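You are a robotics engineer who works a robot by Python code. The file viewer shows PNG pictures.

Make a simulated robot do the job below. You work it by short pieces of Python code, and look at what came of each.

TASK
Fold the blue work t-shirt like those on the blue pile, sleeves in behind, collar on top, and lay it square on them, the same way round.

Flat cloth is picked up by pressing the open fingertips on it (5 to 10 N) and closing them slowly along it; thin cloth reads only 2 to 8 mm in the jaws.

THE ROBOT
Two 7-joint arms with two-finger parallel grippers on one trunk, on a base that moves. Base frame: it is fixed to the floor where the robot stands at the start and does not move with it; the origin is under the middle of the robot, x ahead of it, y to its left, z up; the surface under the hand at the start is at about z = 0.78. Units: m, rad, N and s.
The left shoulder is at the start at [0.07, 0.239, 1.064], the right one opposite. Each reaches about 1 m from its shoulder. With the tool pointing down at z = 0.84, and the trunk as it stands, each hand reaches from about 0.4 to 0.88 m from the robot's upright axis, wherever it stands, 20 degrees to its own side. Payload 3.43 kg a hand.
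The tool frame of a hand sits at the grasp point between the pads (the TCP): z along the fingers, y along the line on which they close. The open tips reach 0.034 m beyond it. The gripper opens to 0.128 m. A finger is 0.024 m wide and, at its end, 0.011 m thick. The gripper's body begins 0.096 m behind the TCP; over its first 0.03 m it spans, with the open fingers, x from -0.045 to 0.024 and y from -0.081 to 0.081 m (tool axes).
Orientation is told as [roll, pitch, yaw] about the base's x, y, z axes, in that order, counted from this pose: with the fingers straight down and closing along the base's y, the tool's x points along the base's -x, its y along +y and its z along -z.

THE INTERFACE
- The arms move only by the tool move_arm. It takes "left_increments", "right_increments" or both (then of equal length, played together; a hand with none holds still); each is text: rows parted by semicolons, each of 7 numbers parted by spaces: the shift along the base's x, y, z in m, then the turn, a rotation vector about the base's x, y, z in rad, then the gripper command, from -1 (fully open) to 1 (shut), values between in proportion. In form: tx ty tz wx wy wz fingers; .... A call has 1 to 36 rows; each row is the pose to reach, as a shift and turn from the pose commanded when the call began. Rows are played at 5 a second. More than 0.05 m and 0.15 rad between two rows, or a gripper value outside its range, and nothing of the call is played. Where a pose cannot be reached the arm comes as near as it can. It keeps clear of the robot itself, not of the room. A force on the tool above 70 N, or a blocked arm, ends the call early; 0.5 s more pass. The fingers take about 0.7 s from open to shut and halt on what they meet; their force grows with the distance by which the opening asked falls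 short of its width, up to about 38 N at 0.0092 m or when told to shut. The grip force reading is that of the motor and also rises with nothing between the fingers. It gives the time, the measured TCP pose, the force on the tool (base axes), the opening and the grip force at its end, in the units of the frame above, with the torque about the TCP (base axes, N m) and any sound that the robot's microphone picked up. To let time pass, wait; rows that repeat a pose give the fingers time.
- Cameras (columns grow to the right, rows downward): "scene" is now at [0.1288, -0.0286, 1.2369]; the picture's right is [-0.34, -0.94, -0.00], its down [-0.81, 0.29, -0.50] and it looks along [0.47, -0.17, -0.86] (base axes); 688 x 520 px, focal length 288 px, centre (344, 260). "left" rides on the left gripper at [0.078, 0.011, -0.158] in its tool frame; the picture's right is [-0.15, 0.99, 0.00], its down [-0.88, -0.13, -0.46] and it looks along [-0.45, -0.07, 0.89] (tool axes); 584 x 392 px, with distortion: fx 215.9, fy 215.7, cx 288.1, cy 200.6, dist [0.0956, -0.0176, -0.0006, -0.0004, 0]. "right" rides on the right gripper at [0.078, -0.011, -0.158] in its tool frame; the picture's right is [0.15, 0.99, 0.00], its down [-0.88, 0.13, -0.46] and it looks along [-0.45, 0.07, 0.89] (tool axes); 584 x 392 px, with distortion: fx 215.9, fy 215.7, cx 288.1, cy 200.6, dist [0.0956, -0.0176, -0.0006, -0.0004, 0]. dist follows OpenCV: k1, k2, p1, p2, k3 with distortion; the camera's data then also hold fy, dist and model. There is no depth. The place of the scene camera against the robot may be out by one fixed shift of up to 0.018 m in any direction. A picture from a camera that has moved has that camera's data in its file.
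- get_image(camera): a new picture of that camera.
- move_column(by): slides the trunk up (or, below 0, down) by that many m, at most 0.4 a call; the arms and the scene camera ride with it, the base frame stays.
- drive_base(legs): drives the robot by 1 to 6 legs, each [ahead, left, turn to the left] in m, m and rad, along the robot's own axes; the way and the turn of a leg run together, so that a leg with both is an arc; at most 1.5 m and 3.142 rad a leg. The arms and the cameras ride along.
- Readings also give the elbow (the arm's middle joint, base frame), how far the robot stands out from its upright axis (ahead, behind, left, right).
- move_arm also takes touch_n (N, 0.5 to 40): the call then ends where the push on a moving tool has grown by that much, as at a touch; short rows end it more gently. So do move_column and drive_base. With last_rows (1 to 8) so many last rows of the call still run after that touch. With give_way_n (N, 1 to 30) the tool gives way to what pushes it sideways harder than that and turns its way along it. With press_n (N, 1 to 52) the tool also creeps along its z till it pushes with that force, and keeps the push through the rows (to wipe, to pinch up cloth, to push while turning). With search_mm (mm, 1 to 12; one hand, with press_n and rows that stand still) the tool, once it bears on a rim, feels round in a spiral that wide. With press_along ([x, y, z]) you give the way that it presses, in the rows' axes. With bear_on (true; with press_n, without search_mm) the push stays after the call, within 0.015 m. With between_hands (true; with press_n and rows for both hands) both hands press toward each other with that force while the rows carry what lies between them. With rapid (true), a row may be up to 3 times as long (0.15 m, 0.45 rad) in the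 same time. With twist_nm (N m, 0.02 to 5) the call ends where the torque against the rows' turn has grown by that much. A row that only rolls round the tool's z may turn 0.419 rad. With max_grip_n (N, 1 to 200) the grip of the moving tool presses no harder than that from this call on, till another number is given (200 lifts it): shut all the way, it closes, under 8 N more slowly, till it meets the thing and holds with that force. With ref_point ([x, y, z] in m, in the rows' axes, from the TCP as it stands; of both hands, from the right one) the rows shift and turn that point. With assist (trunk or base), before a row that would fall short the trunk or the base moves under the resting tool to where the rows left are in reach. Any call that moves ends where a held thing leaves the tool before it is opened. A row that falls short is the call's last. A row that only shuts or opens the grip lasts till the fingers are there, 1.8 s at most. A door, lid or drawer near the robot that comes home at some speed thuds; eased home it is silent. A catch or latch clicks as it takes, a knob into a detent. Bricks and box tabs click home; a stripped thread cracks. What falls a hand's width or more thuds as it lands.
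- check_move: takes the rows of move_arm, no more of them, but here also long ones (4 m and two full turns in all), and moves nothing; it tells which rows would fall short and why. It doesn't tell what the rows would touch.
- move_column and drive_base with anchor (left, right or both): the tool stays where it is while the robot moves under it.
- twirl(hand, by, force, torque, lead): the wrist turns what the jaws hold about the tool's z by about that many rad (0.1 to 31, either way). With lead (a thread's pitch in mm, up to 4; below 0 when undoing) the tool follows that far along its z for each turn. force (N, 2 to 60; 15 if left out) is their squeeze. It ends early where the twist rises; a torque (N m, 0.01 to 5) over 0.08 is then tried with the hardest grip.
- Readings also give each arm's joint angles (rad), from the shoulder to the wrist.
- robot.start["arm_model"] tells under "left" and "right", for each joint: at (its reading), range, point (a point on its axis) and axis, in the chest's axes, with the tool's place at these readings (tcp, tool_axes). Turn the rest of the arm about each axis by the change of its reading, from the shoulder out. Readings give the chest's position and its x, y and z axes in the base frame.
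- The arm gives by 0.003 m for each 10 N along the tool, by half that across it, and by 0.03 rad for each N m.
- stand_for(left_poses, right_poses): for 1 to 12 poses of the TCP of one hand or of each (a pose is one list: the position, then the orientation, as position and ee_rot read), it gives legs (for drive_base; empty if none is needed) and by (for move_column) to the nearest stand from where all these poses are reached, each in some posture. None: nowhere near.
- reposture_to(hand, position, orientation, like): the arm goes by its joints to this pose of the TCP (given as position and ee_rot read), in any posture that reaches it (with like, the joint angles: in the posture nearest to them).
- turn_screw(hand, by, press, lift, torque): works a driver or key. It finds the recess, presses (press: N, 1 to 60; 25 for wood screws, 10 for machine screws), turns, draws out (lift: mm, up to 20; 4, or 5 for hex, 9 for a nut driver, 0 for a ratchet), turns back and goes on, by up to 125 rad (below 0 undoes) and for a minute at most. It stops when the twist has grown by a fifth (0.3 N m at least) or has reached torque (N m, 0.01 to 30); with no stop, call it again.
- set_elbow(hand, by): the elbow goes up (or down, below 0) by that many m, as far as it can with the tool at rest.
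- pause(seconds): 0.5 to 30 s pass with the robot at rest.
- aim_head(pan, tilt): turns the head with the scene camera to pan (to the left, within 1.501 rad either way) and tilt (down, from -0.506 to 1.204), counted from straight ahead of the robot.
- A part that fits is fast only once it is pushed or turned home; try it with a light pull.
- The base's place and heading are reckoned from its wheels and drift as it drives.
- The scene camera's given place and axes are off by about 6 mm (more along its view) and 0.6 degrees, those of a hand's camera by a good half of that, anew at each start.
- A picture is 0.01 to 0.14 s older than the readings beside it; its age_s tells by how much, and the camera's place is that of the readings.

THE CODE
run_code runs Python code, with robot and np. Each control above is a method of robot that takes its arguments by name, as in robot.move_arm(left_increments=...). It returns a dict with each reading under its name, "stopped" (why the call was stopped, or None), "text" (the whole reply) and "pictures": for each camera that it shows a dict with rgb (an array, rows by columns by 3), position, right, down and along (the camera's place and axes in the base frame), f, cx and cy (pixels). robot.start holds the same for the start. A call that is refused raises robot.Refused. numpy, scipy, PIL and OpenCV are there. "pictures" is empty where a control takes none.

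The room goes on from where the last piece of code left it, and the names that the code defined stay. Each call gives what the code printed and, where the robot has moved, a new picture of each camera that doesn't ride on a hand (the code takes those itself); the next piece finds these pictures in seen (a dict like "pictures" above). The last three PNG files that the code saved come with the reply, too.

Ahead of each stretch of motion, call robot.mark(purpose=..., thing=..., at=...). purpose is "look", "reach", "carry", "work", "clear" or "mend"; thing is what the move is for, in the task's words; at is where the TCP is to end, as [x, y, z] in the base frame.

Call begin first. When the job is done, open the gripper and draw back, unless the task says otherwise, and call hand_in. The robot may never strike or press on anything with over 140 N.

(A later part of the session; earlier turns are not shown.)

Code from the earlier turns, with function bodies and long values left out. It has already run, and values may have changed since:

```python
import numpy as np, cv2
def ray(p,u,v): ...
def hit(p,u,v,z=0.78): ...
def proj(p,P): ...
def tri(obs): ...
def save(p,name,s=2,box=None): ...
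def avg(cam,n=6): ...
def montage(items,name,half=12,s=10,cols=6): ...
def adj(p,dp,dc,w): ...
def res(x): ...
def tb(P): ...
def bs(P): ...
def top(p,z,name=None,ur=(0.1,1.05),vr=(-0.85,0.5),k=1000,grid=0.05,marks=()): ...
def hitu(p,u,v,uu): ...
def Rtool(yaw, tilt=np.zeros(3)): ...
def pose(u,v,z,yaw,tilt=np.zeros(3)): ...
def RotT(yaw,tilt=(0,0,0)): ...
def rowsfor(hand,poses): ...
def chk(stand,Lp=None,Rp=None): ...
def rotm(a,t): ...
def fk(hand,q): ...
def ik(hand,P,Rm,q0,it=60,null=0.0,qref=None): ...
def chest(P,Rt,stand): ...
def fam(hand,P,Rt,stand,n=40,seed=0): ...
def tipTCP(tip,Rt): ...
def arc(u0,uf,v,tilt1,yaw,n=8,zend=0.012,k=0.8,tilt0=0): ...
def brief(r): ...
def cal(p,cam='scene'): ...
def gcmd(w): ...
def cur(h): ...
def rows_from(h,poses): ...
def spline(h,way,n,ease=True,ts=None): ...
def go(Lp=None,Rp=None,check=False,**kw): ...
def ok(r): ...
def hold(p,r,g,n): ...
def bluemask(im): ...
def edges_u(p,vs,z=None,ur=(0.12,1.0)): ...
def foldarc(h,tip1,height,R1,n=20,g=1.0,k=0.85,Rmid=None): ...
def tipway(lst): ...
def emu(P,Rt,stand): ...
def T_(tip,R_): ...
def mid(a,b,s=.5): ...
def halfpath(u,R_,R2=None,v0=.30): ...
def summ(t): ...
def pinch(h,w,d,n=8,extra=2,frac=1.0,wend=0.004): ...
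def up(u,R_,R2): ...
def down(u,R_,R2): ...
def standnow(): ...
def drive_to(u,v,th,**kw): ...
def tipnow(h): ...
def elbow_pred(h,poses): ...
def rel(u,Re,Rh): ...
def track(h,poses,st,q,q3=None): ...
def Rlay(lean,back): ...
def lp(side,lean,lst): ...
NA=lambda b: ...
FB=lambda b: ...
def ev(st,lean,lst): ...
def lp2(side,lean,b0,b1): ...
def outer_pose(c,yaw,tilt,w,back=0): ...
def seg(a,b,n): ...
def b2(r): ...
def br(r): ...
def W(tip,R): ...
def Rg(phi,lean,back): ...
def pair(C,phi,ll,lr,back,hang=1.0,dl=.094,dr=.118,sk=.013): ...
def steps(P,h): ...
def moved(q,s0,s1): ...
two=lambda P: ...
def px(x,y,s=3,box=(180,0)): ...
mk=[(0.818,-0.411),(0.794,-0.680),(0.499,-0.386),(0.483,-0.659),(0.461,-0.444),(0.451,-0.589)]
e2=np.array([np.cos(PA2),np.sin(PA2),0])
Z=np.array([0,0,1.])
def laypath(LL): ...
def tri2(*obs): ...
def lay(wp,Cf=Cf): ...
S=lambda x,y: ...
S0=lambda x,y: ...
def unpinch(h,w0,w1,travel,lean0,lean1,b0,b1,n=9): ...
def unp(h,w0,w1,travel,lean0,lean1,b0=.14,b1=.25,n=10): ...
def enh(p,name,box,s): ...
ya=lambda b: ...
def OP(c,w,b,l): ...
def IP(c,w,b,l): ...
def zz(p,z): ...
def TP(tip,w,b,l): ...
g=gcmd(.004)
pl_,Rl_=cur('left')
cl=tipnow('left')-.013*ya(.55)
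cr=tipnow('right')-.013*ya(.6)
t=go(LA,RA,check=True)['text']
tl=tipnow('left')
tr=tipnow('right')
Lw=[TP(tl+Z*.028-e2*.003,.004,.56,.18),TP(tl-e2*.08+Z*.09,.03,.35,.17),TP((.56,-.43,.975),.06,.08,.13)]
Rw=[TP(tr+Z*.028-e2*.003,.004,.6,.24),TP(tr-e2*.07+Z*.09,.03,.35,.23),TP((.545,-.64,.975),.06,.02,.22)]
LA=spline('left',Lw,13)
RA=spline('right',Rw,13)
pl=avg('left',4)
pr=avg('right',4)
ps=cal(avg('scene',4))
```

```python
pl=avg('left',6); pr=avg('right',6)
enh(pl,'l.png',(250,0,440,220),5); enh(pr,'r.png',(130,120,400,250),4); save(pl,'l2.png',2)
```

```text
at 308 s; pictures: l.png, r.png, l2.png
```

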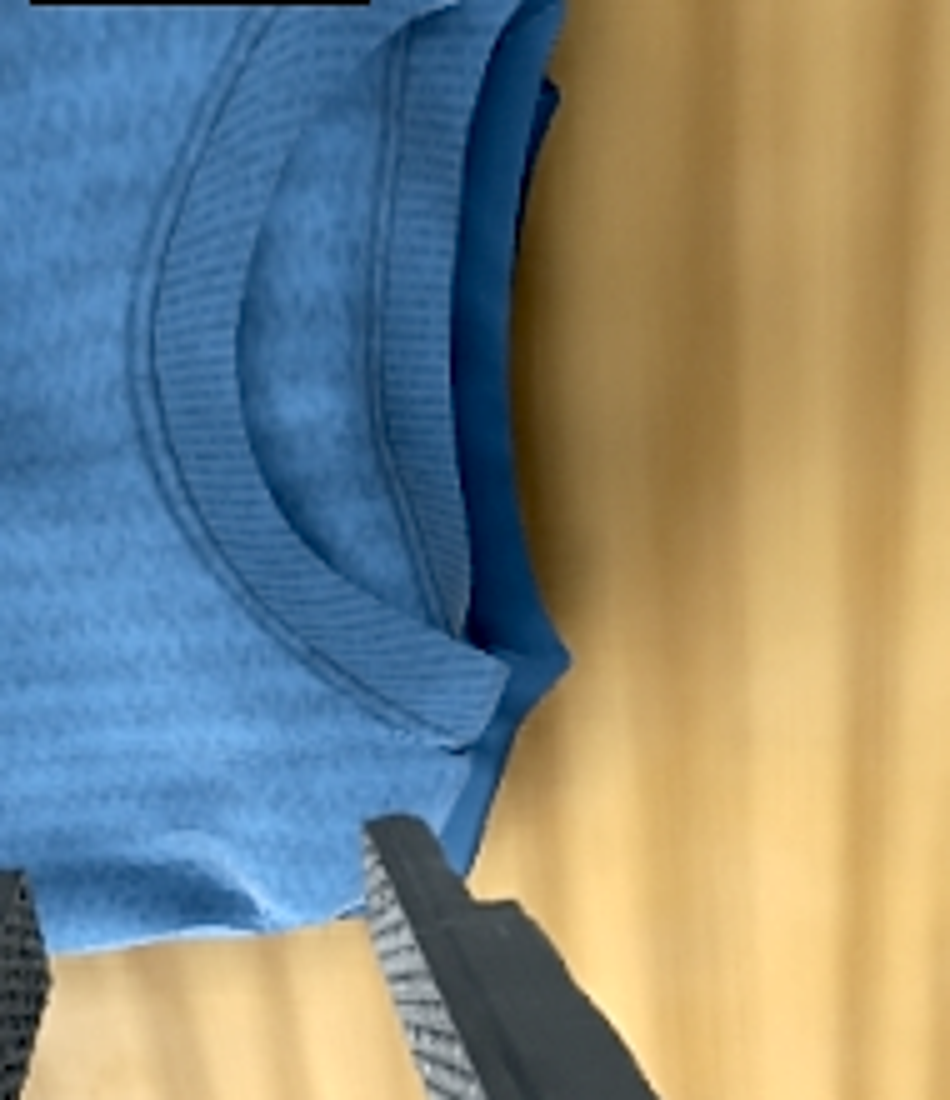

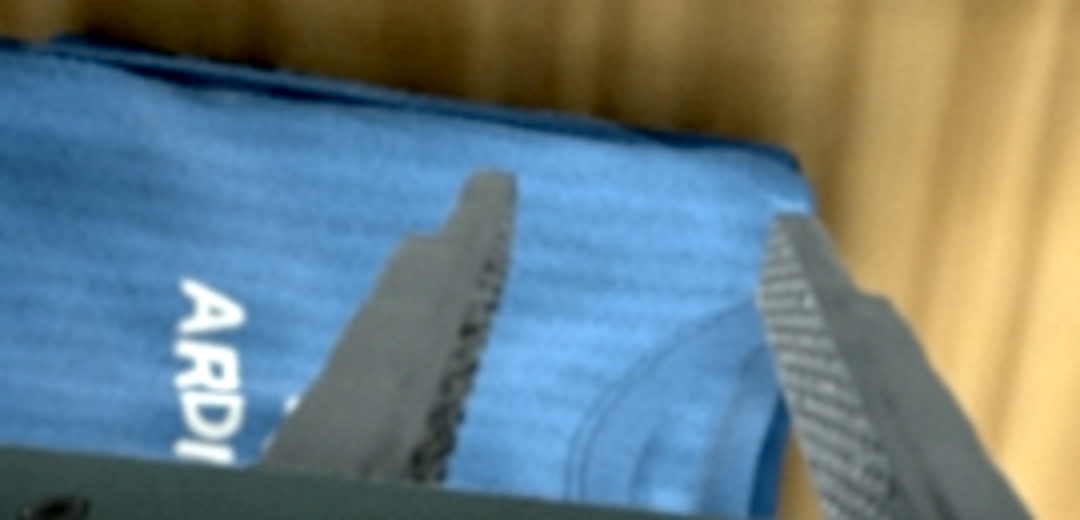

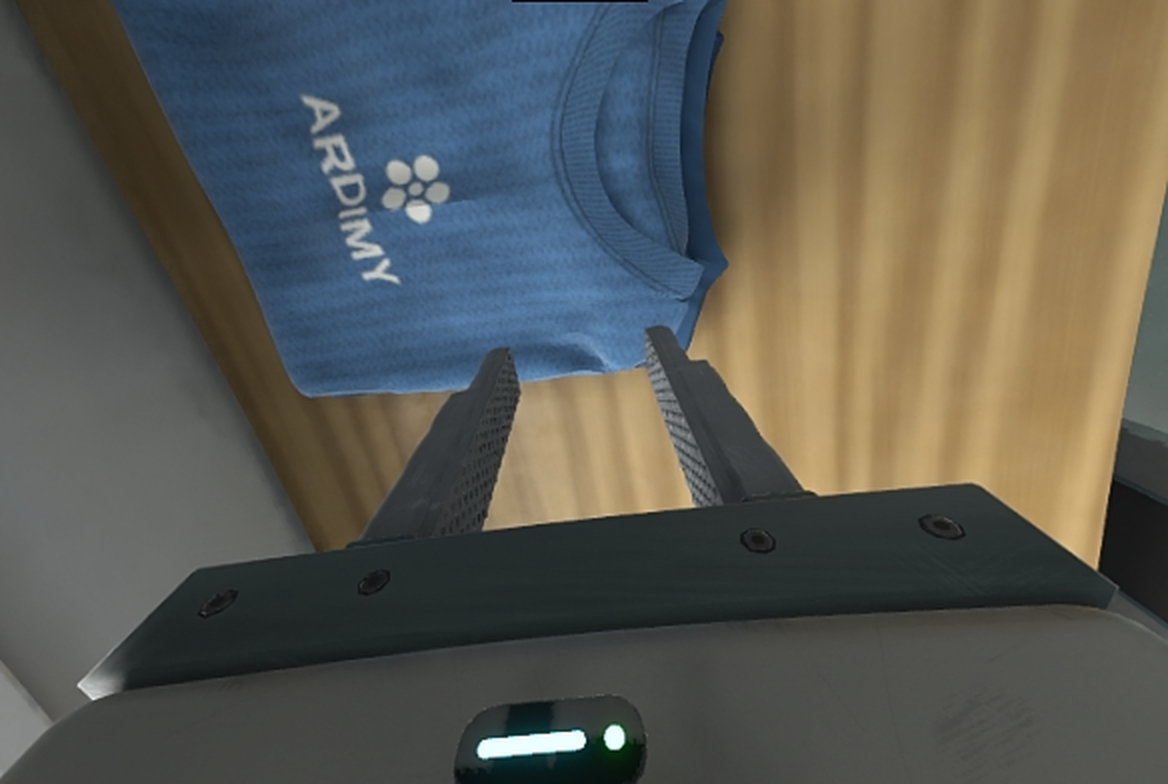

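```python
Lw=[TP((.55,-.33,1.02),.11,.12,.13),TP((.52,-.14,1.04),.128,.15,.1)]
Rw=[TP((.55,-.63,1.03),.11,.08,.26),TP((.555,-.61,1.08),.128,.15,.3)]
LA=spline('left',Lw,11); RA=spline('right',Rw,11)
LA=[(a,b,max(-1,c)) for a,b,c in LA]; RA=[(a,b,max(-1,c)) for a,b,c in RA]
print(steps(LA,'left'),steps(RA,'right'),np.array(elbow_pred('right',RA)[0])[:,1].min(),elbow_pred('left',LA)[0][-1])
assert np.array(elbow_pred('right',RA)[0])[:,1].min()>-.645
assert 'every row is in reach' in go(LA,RA,check=True)['text']
robot.mark(purpose='clear',thing='blue work t-shirt',at=[float(x) for x in bs(LA[-1][0])])
r=go(LA,RA)
ps=cal(avg('scene',6)); pr=avg('right',4); pl=avg('left',4)
enh(ps,'s.png',(325,120,490,260),7)
top(pr,.858,'tr.png',ur=(0.40,0.86),vr=(-0.74,-0.35),k=2200,grid=0.02,marks=mk)
top(ps,.855,'ts.png',ur=(0.40,0.86),vr=(-0.74,-0.33),k=2200,grid=0.02)
```

```text
[0.034 0.01 ] [0.013 0.019] -0.6407361807714602 [0.658 0.179 1.313]
check: every row is in reach
t 310.9 stopped: None
  left tb [ 0.516 -0.135  1.074] F [ 1.1 -0.   0.3] w 0.126 gf 0.1 q [ 1.45  0.59 -1.62  2.33 -1.91  1.54  0.58] el [0.66 0.18 1.32]
  right tb [ 0.551 -0.599  1.113] F [ 0.4 -0.1 -1.1] w 0.1264 gf 0.1 q [ 1.36  0.7  -1.32  1.65  1.08 -1.71 -1.11] el [ 0.2  -0.64  1.3 ]
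   {"left joints allow a turn about the tool's z of": [3.665, -2.618], "right joints allow a turn about the tool's z of": [4.363, -1.92], 'robot x, y, heading': [0.0532, -0.0374, -0.81], 'chest position': [0.0532, -0.0404, 1.3656]}
at 311 s; pictures: scene, s.png, tr.png, ts.png
```

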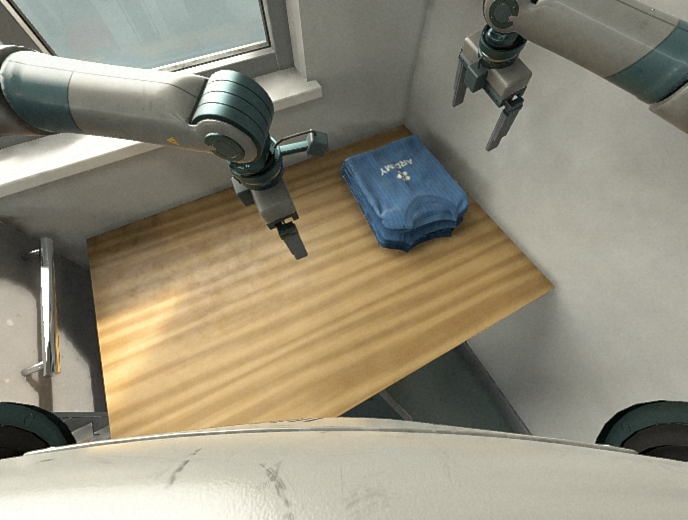

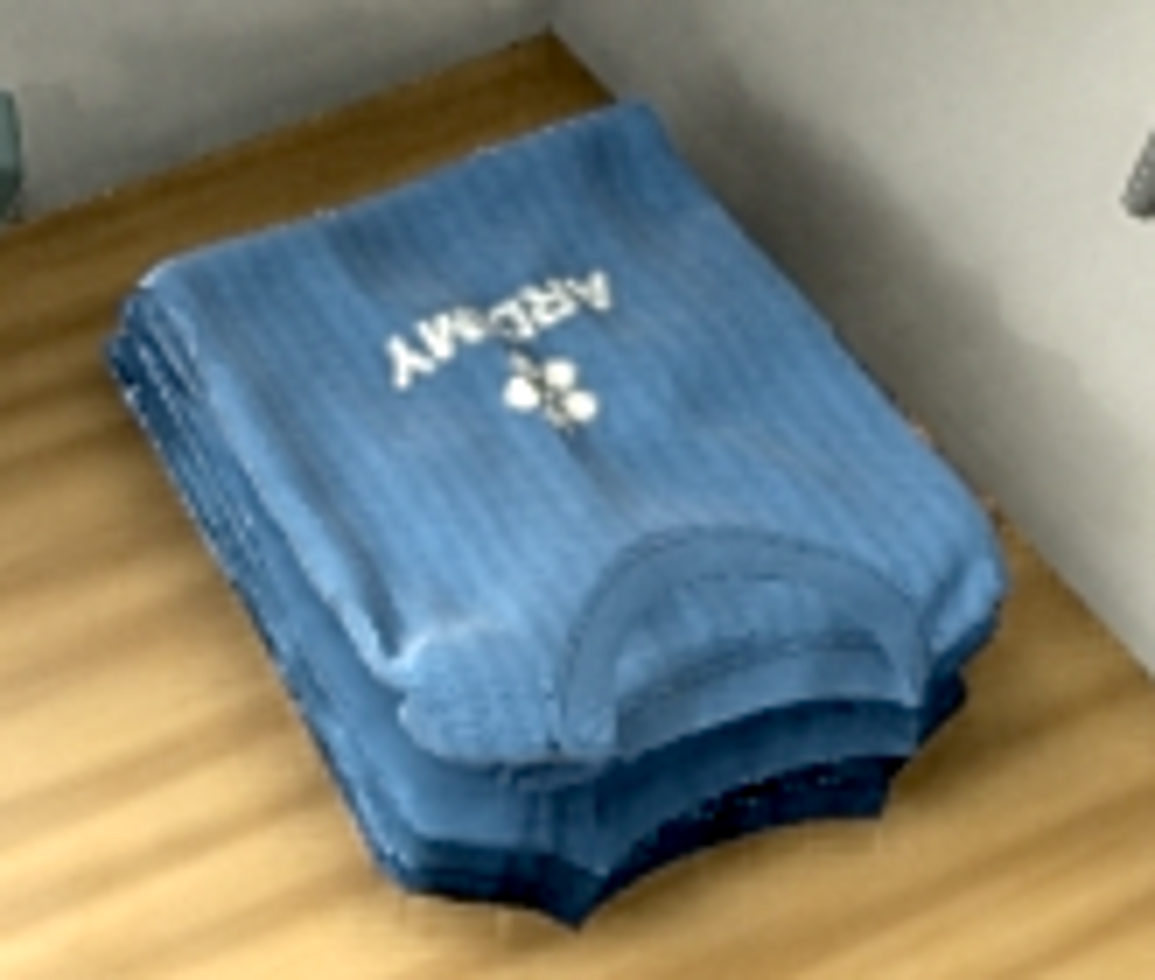

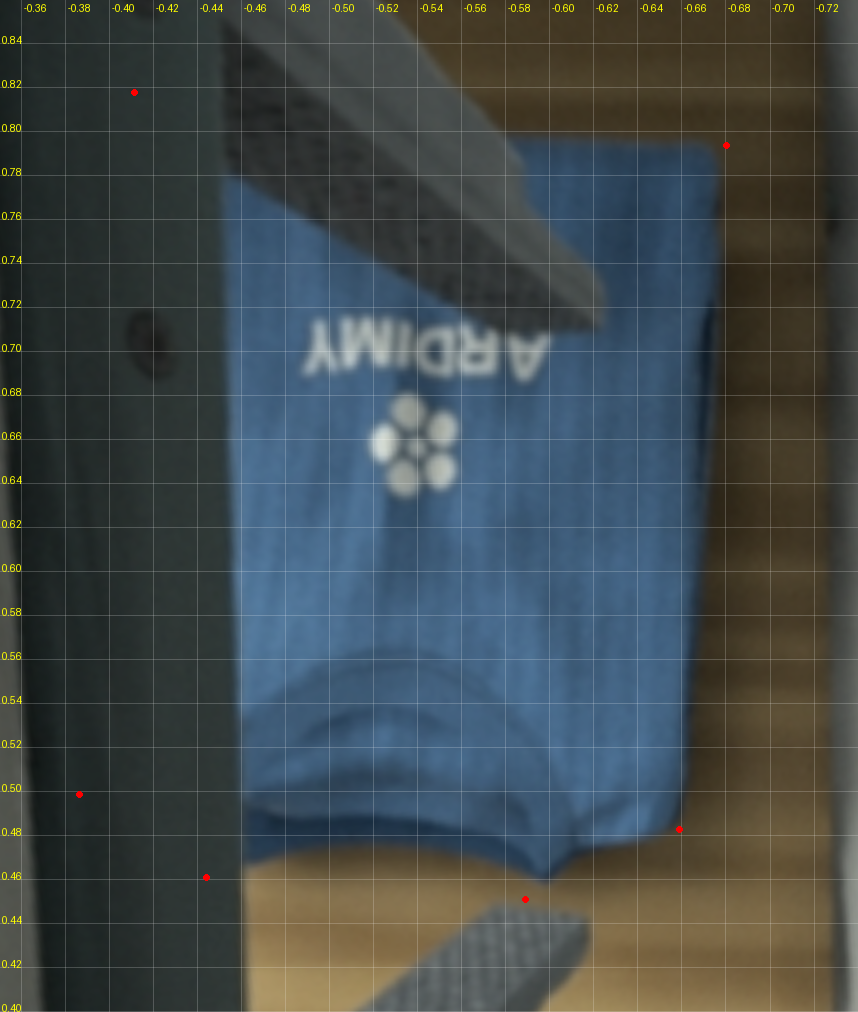

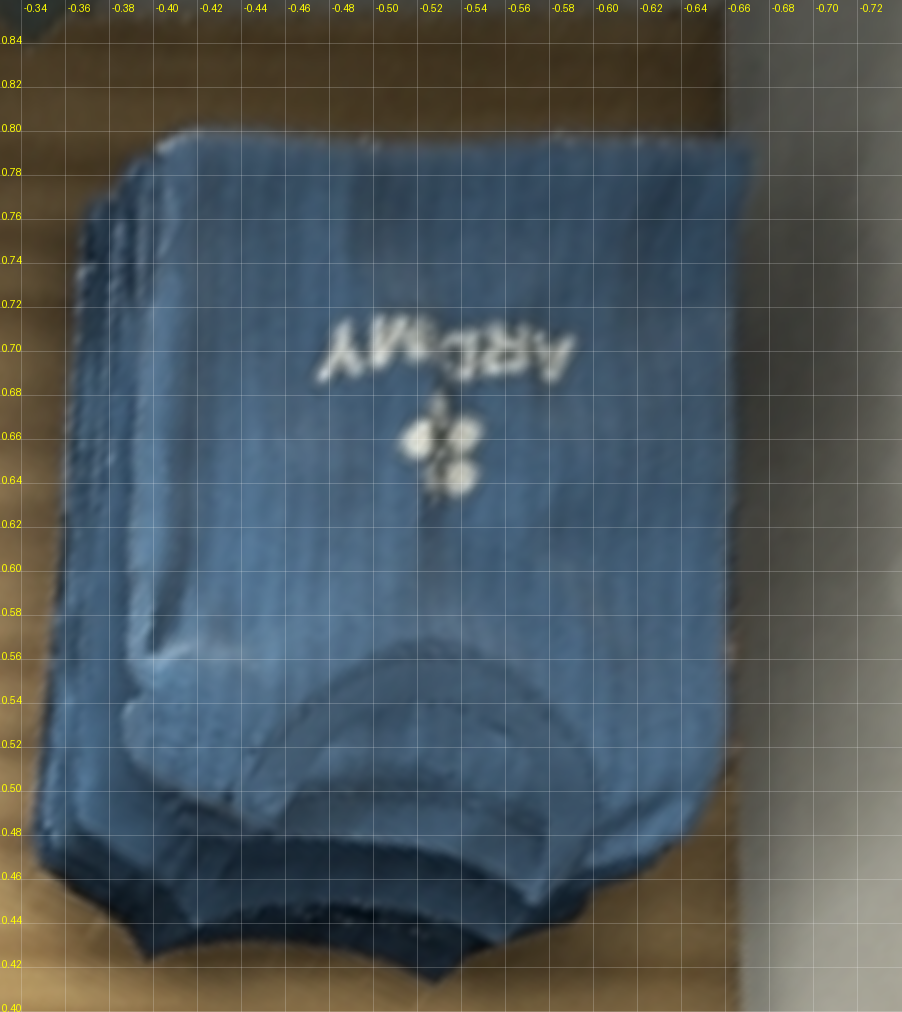

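Request:
hand_in()

```text
Handed in.
```

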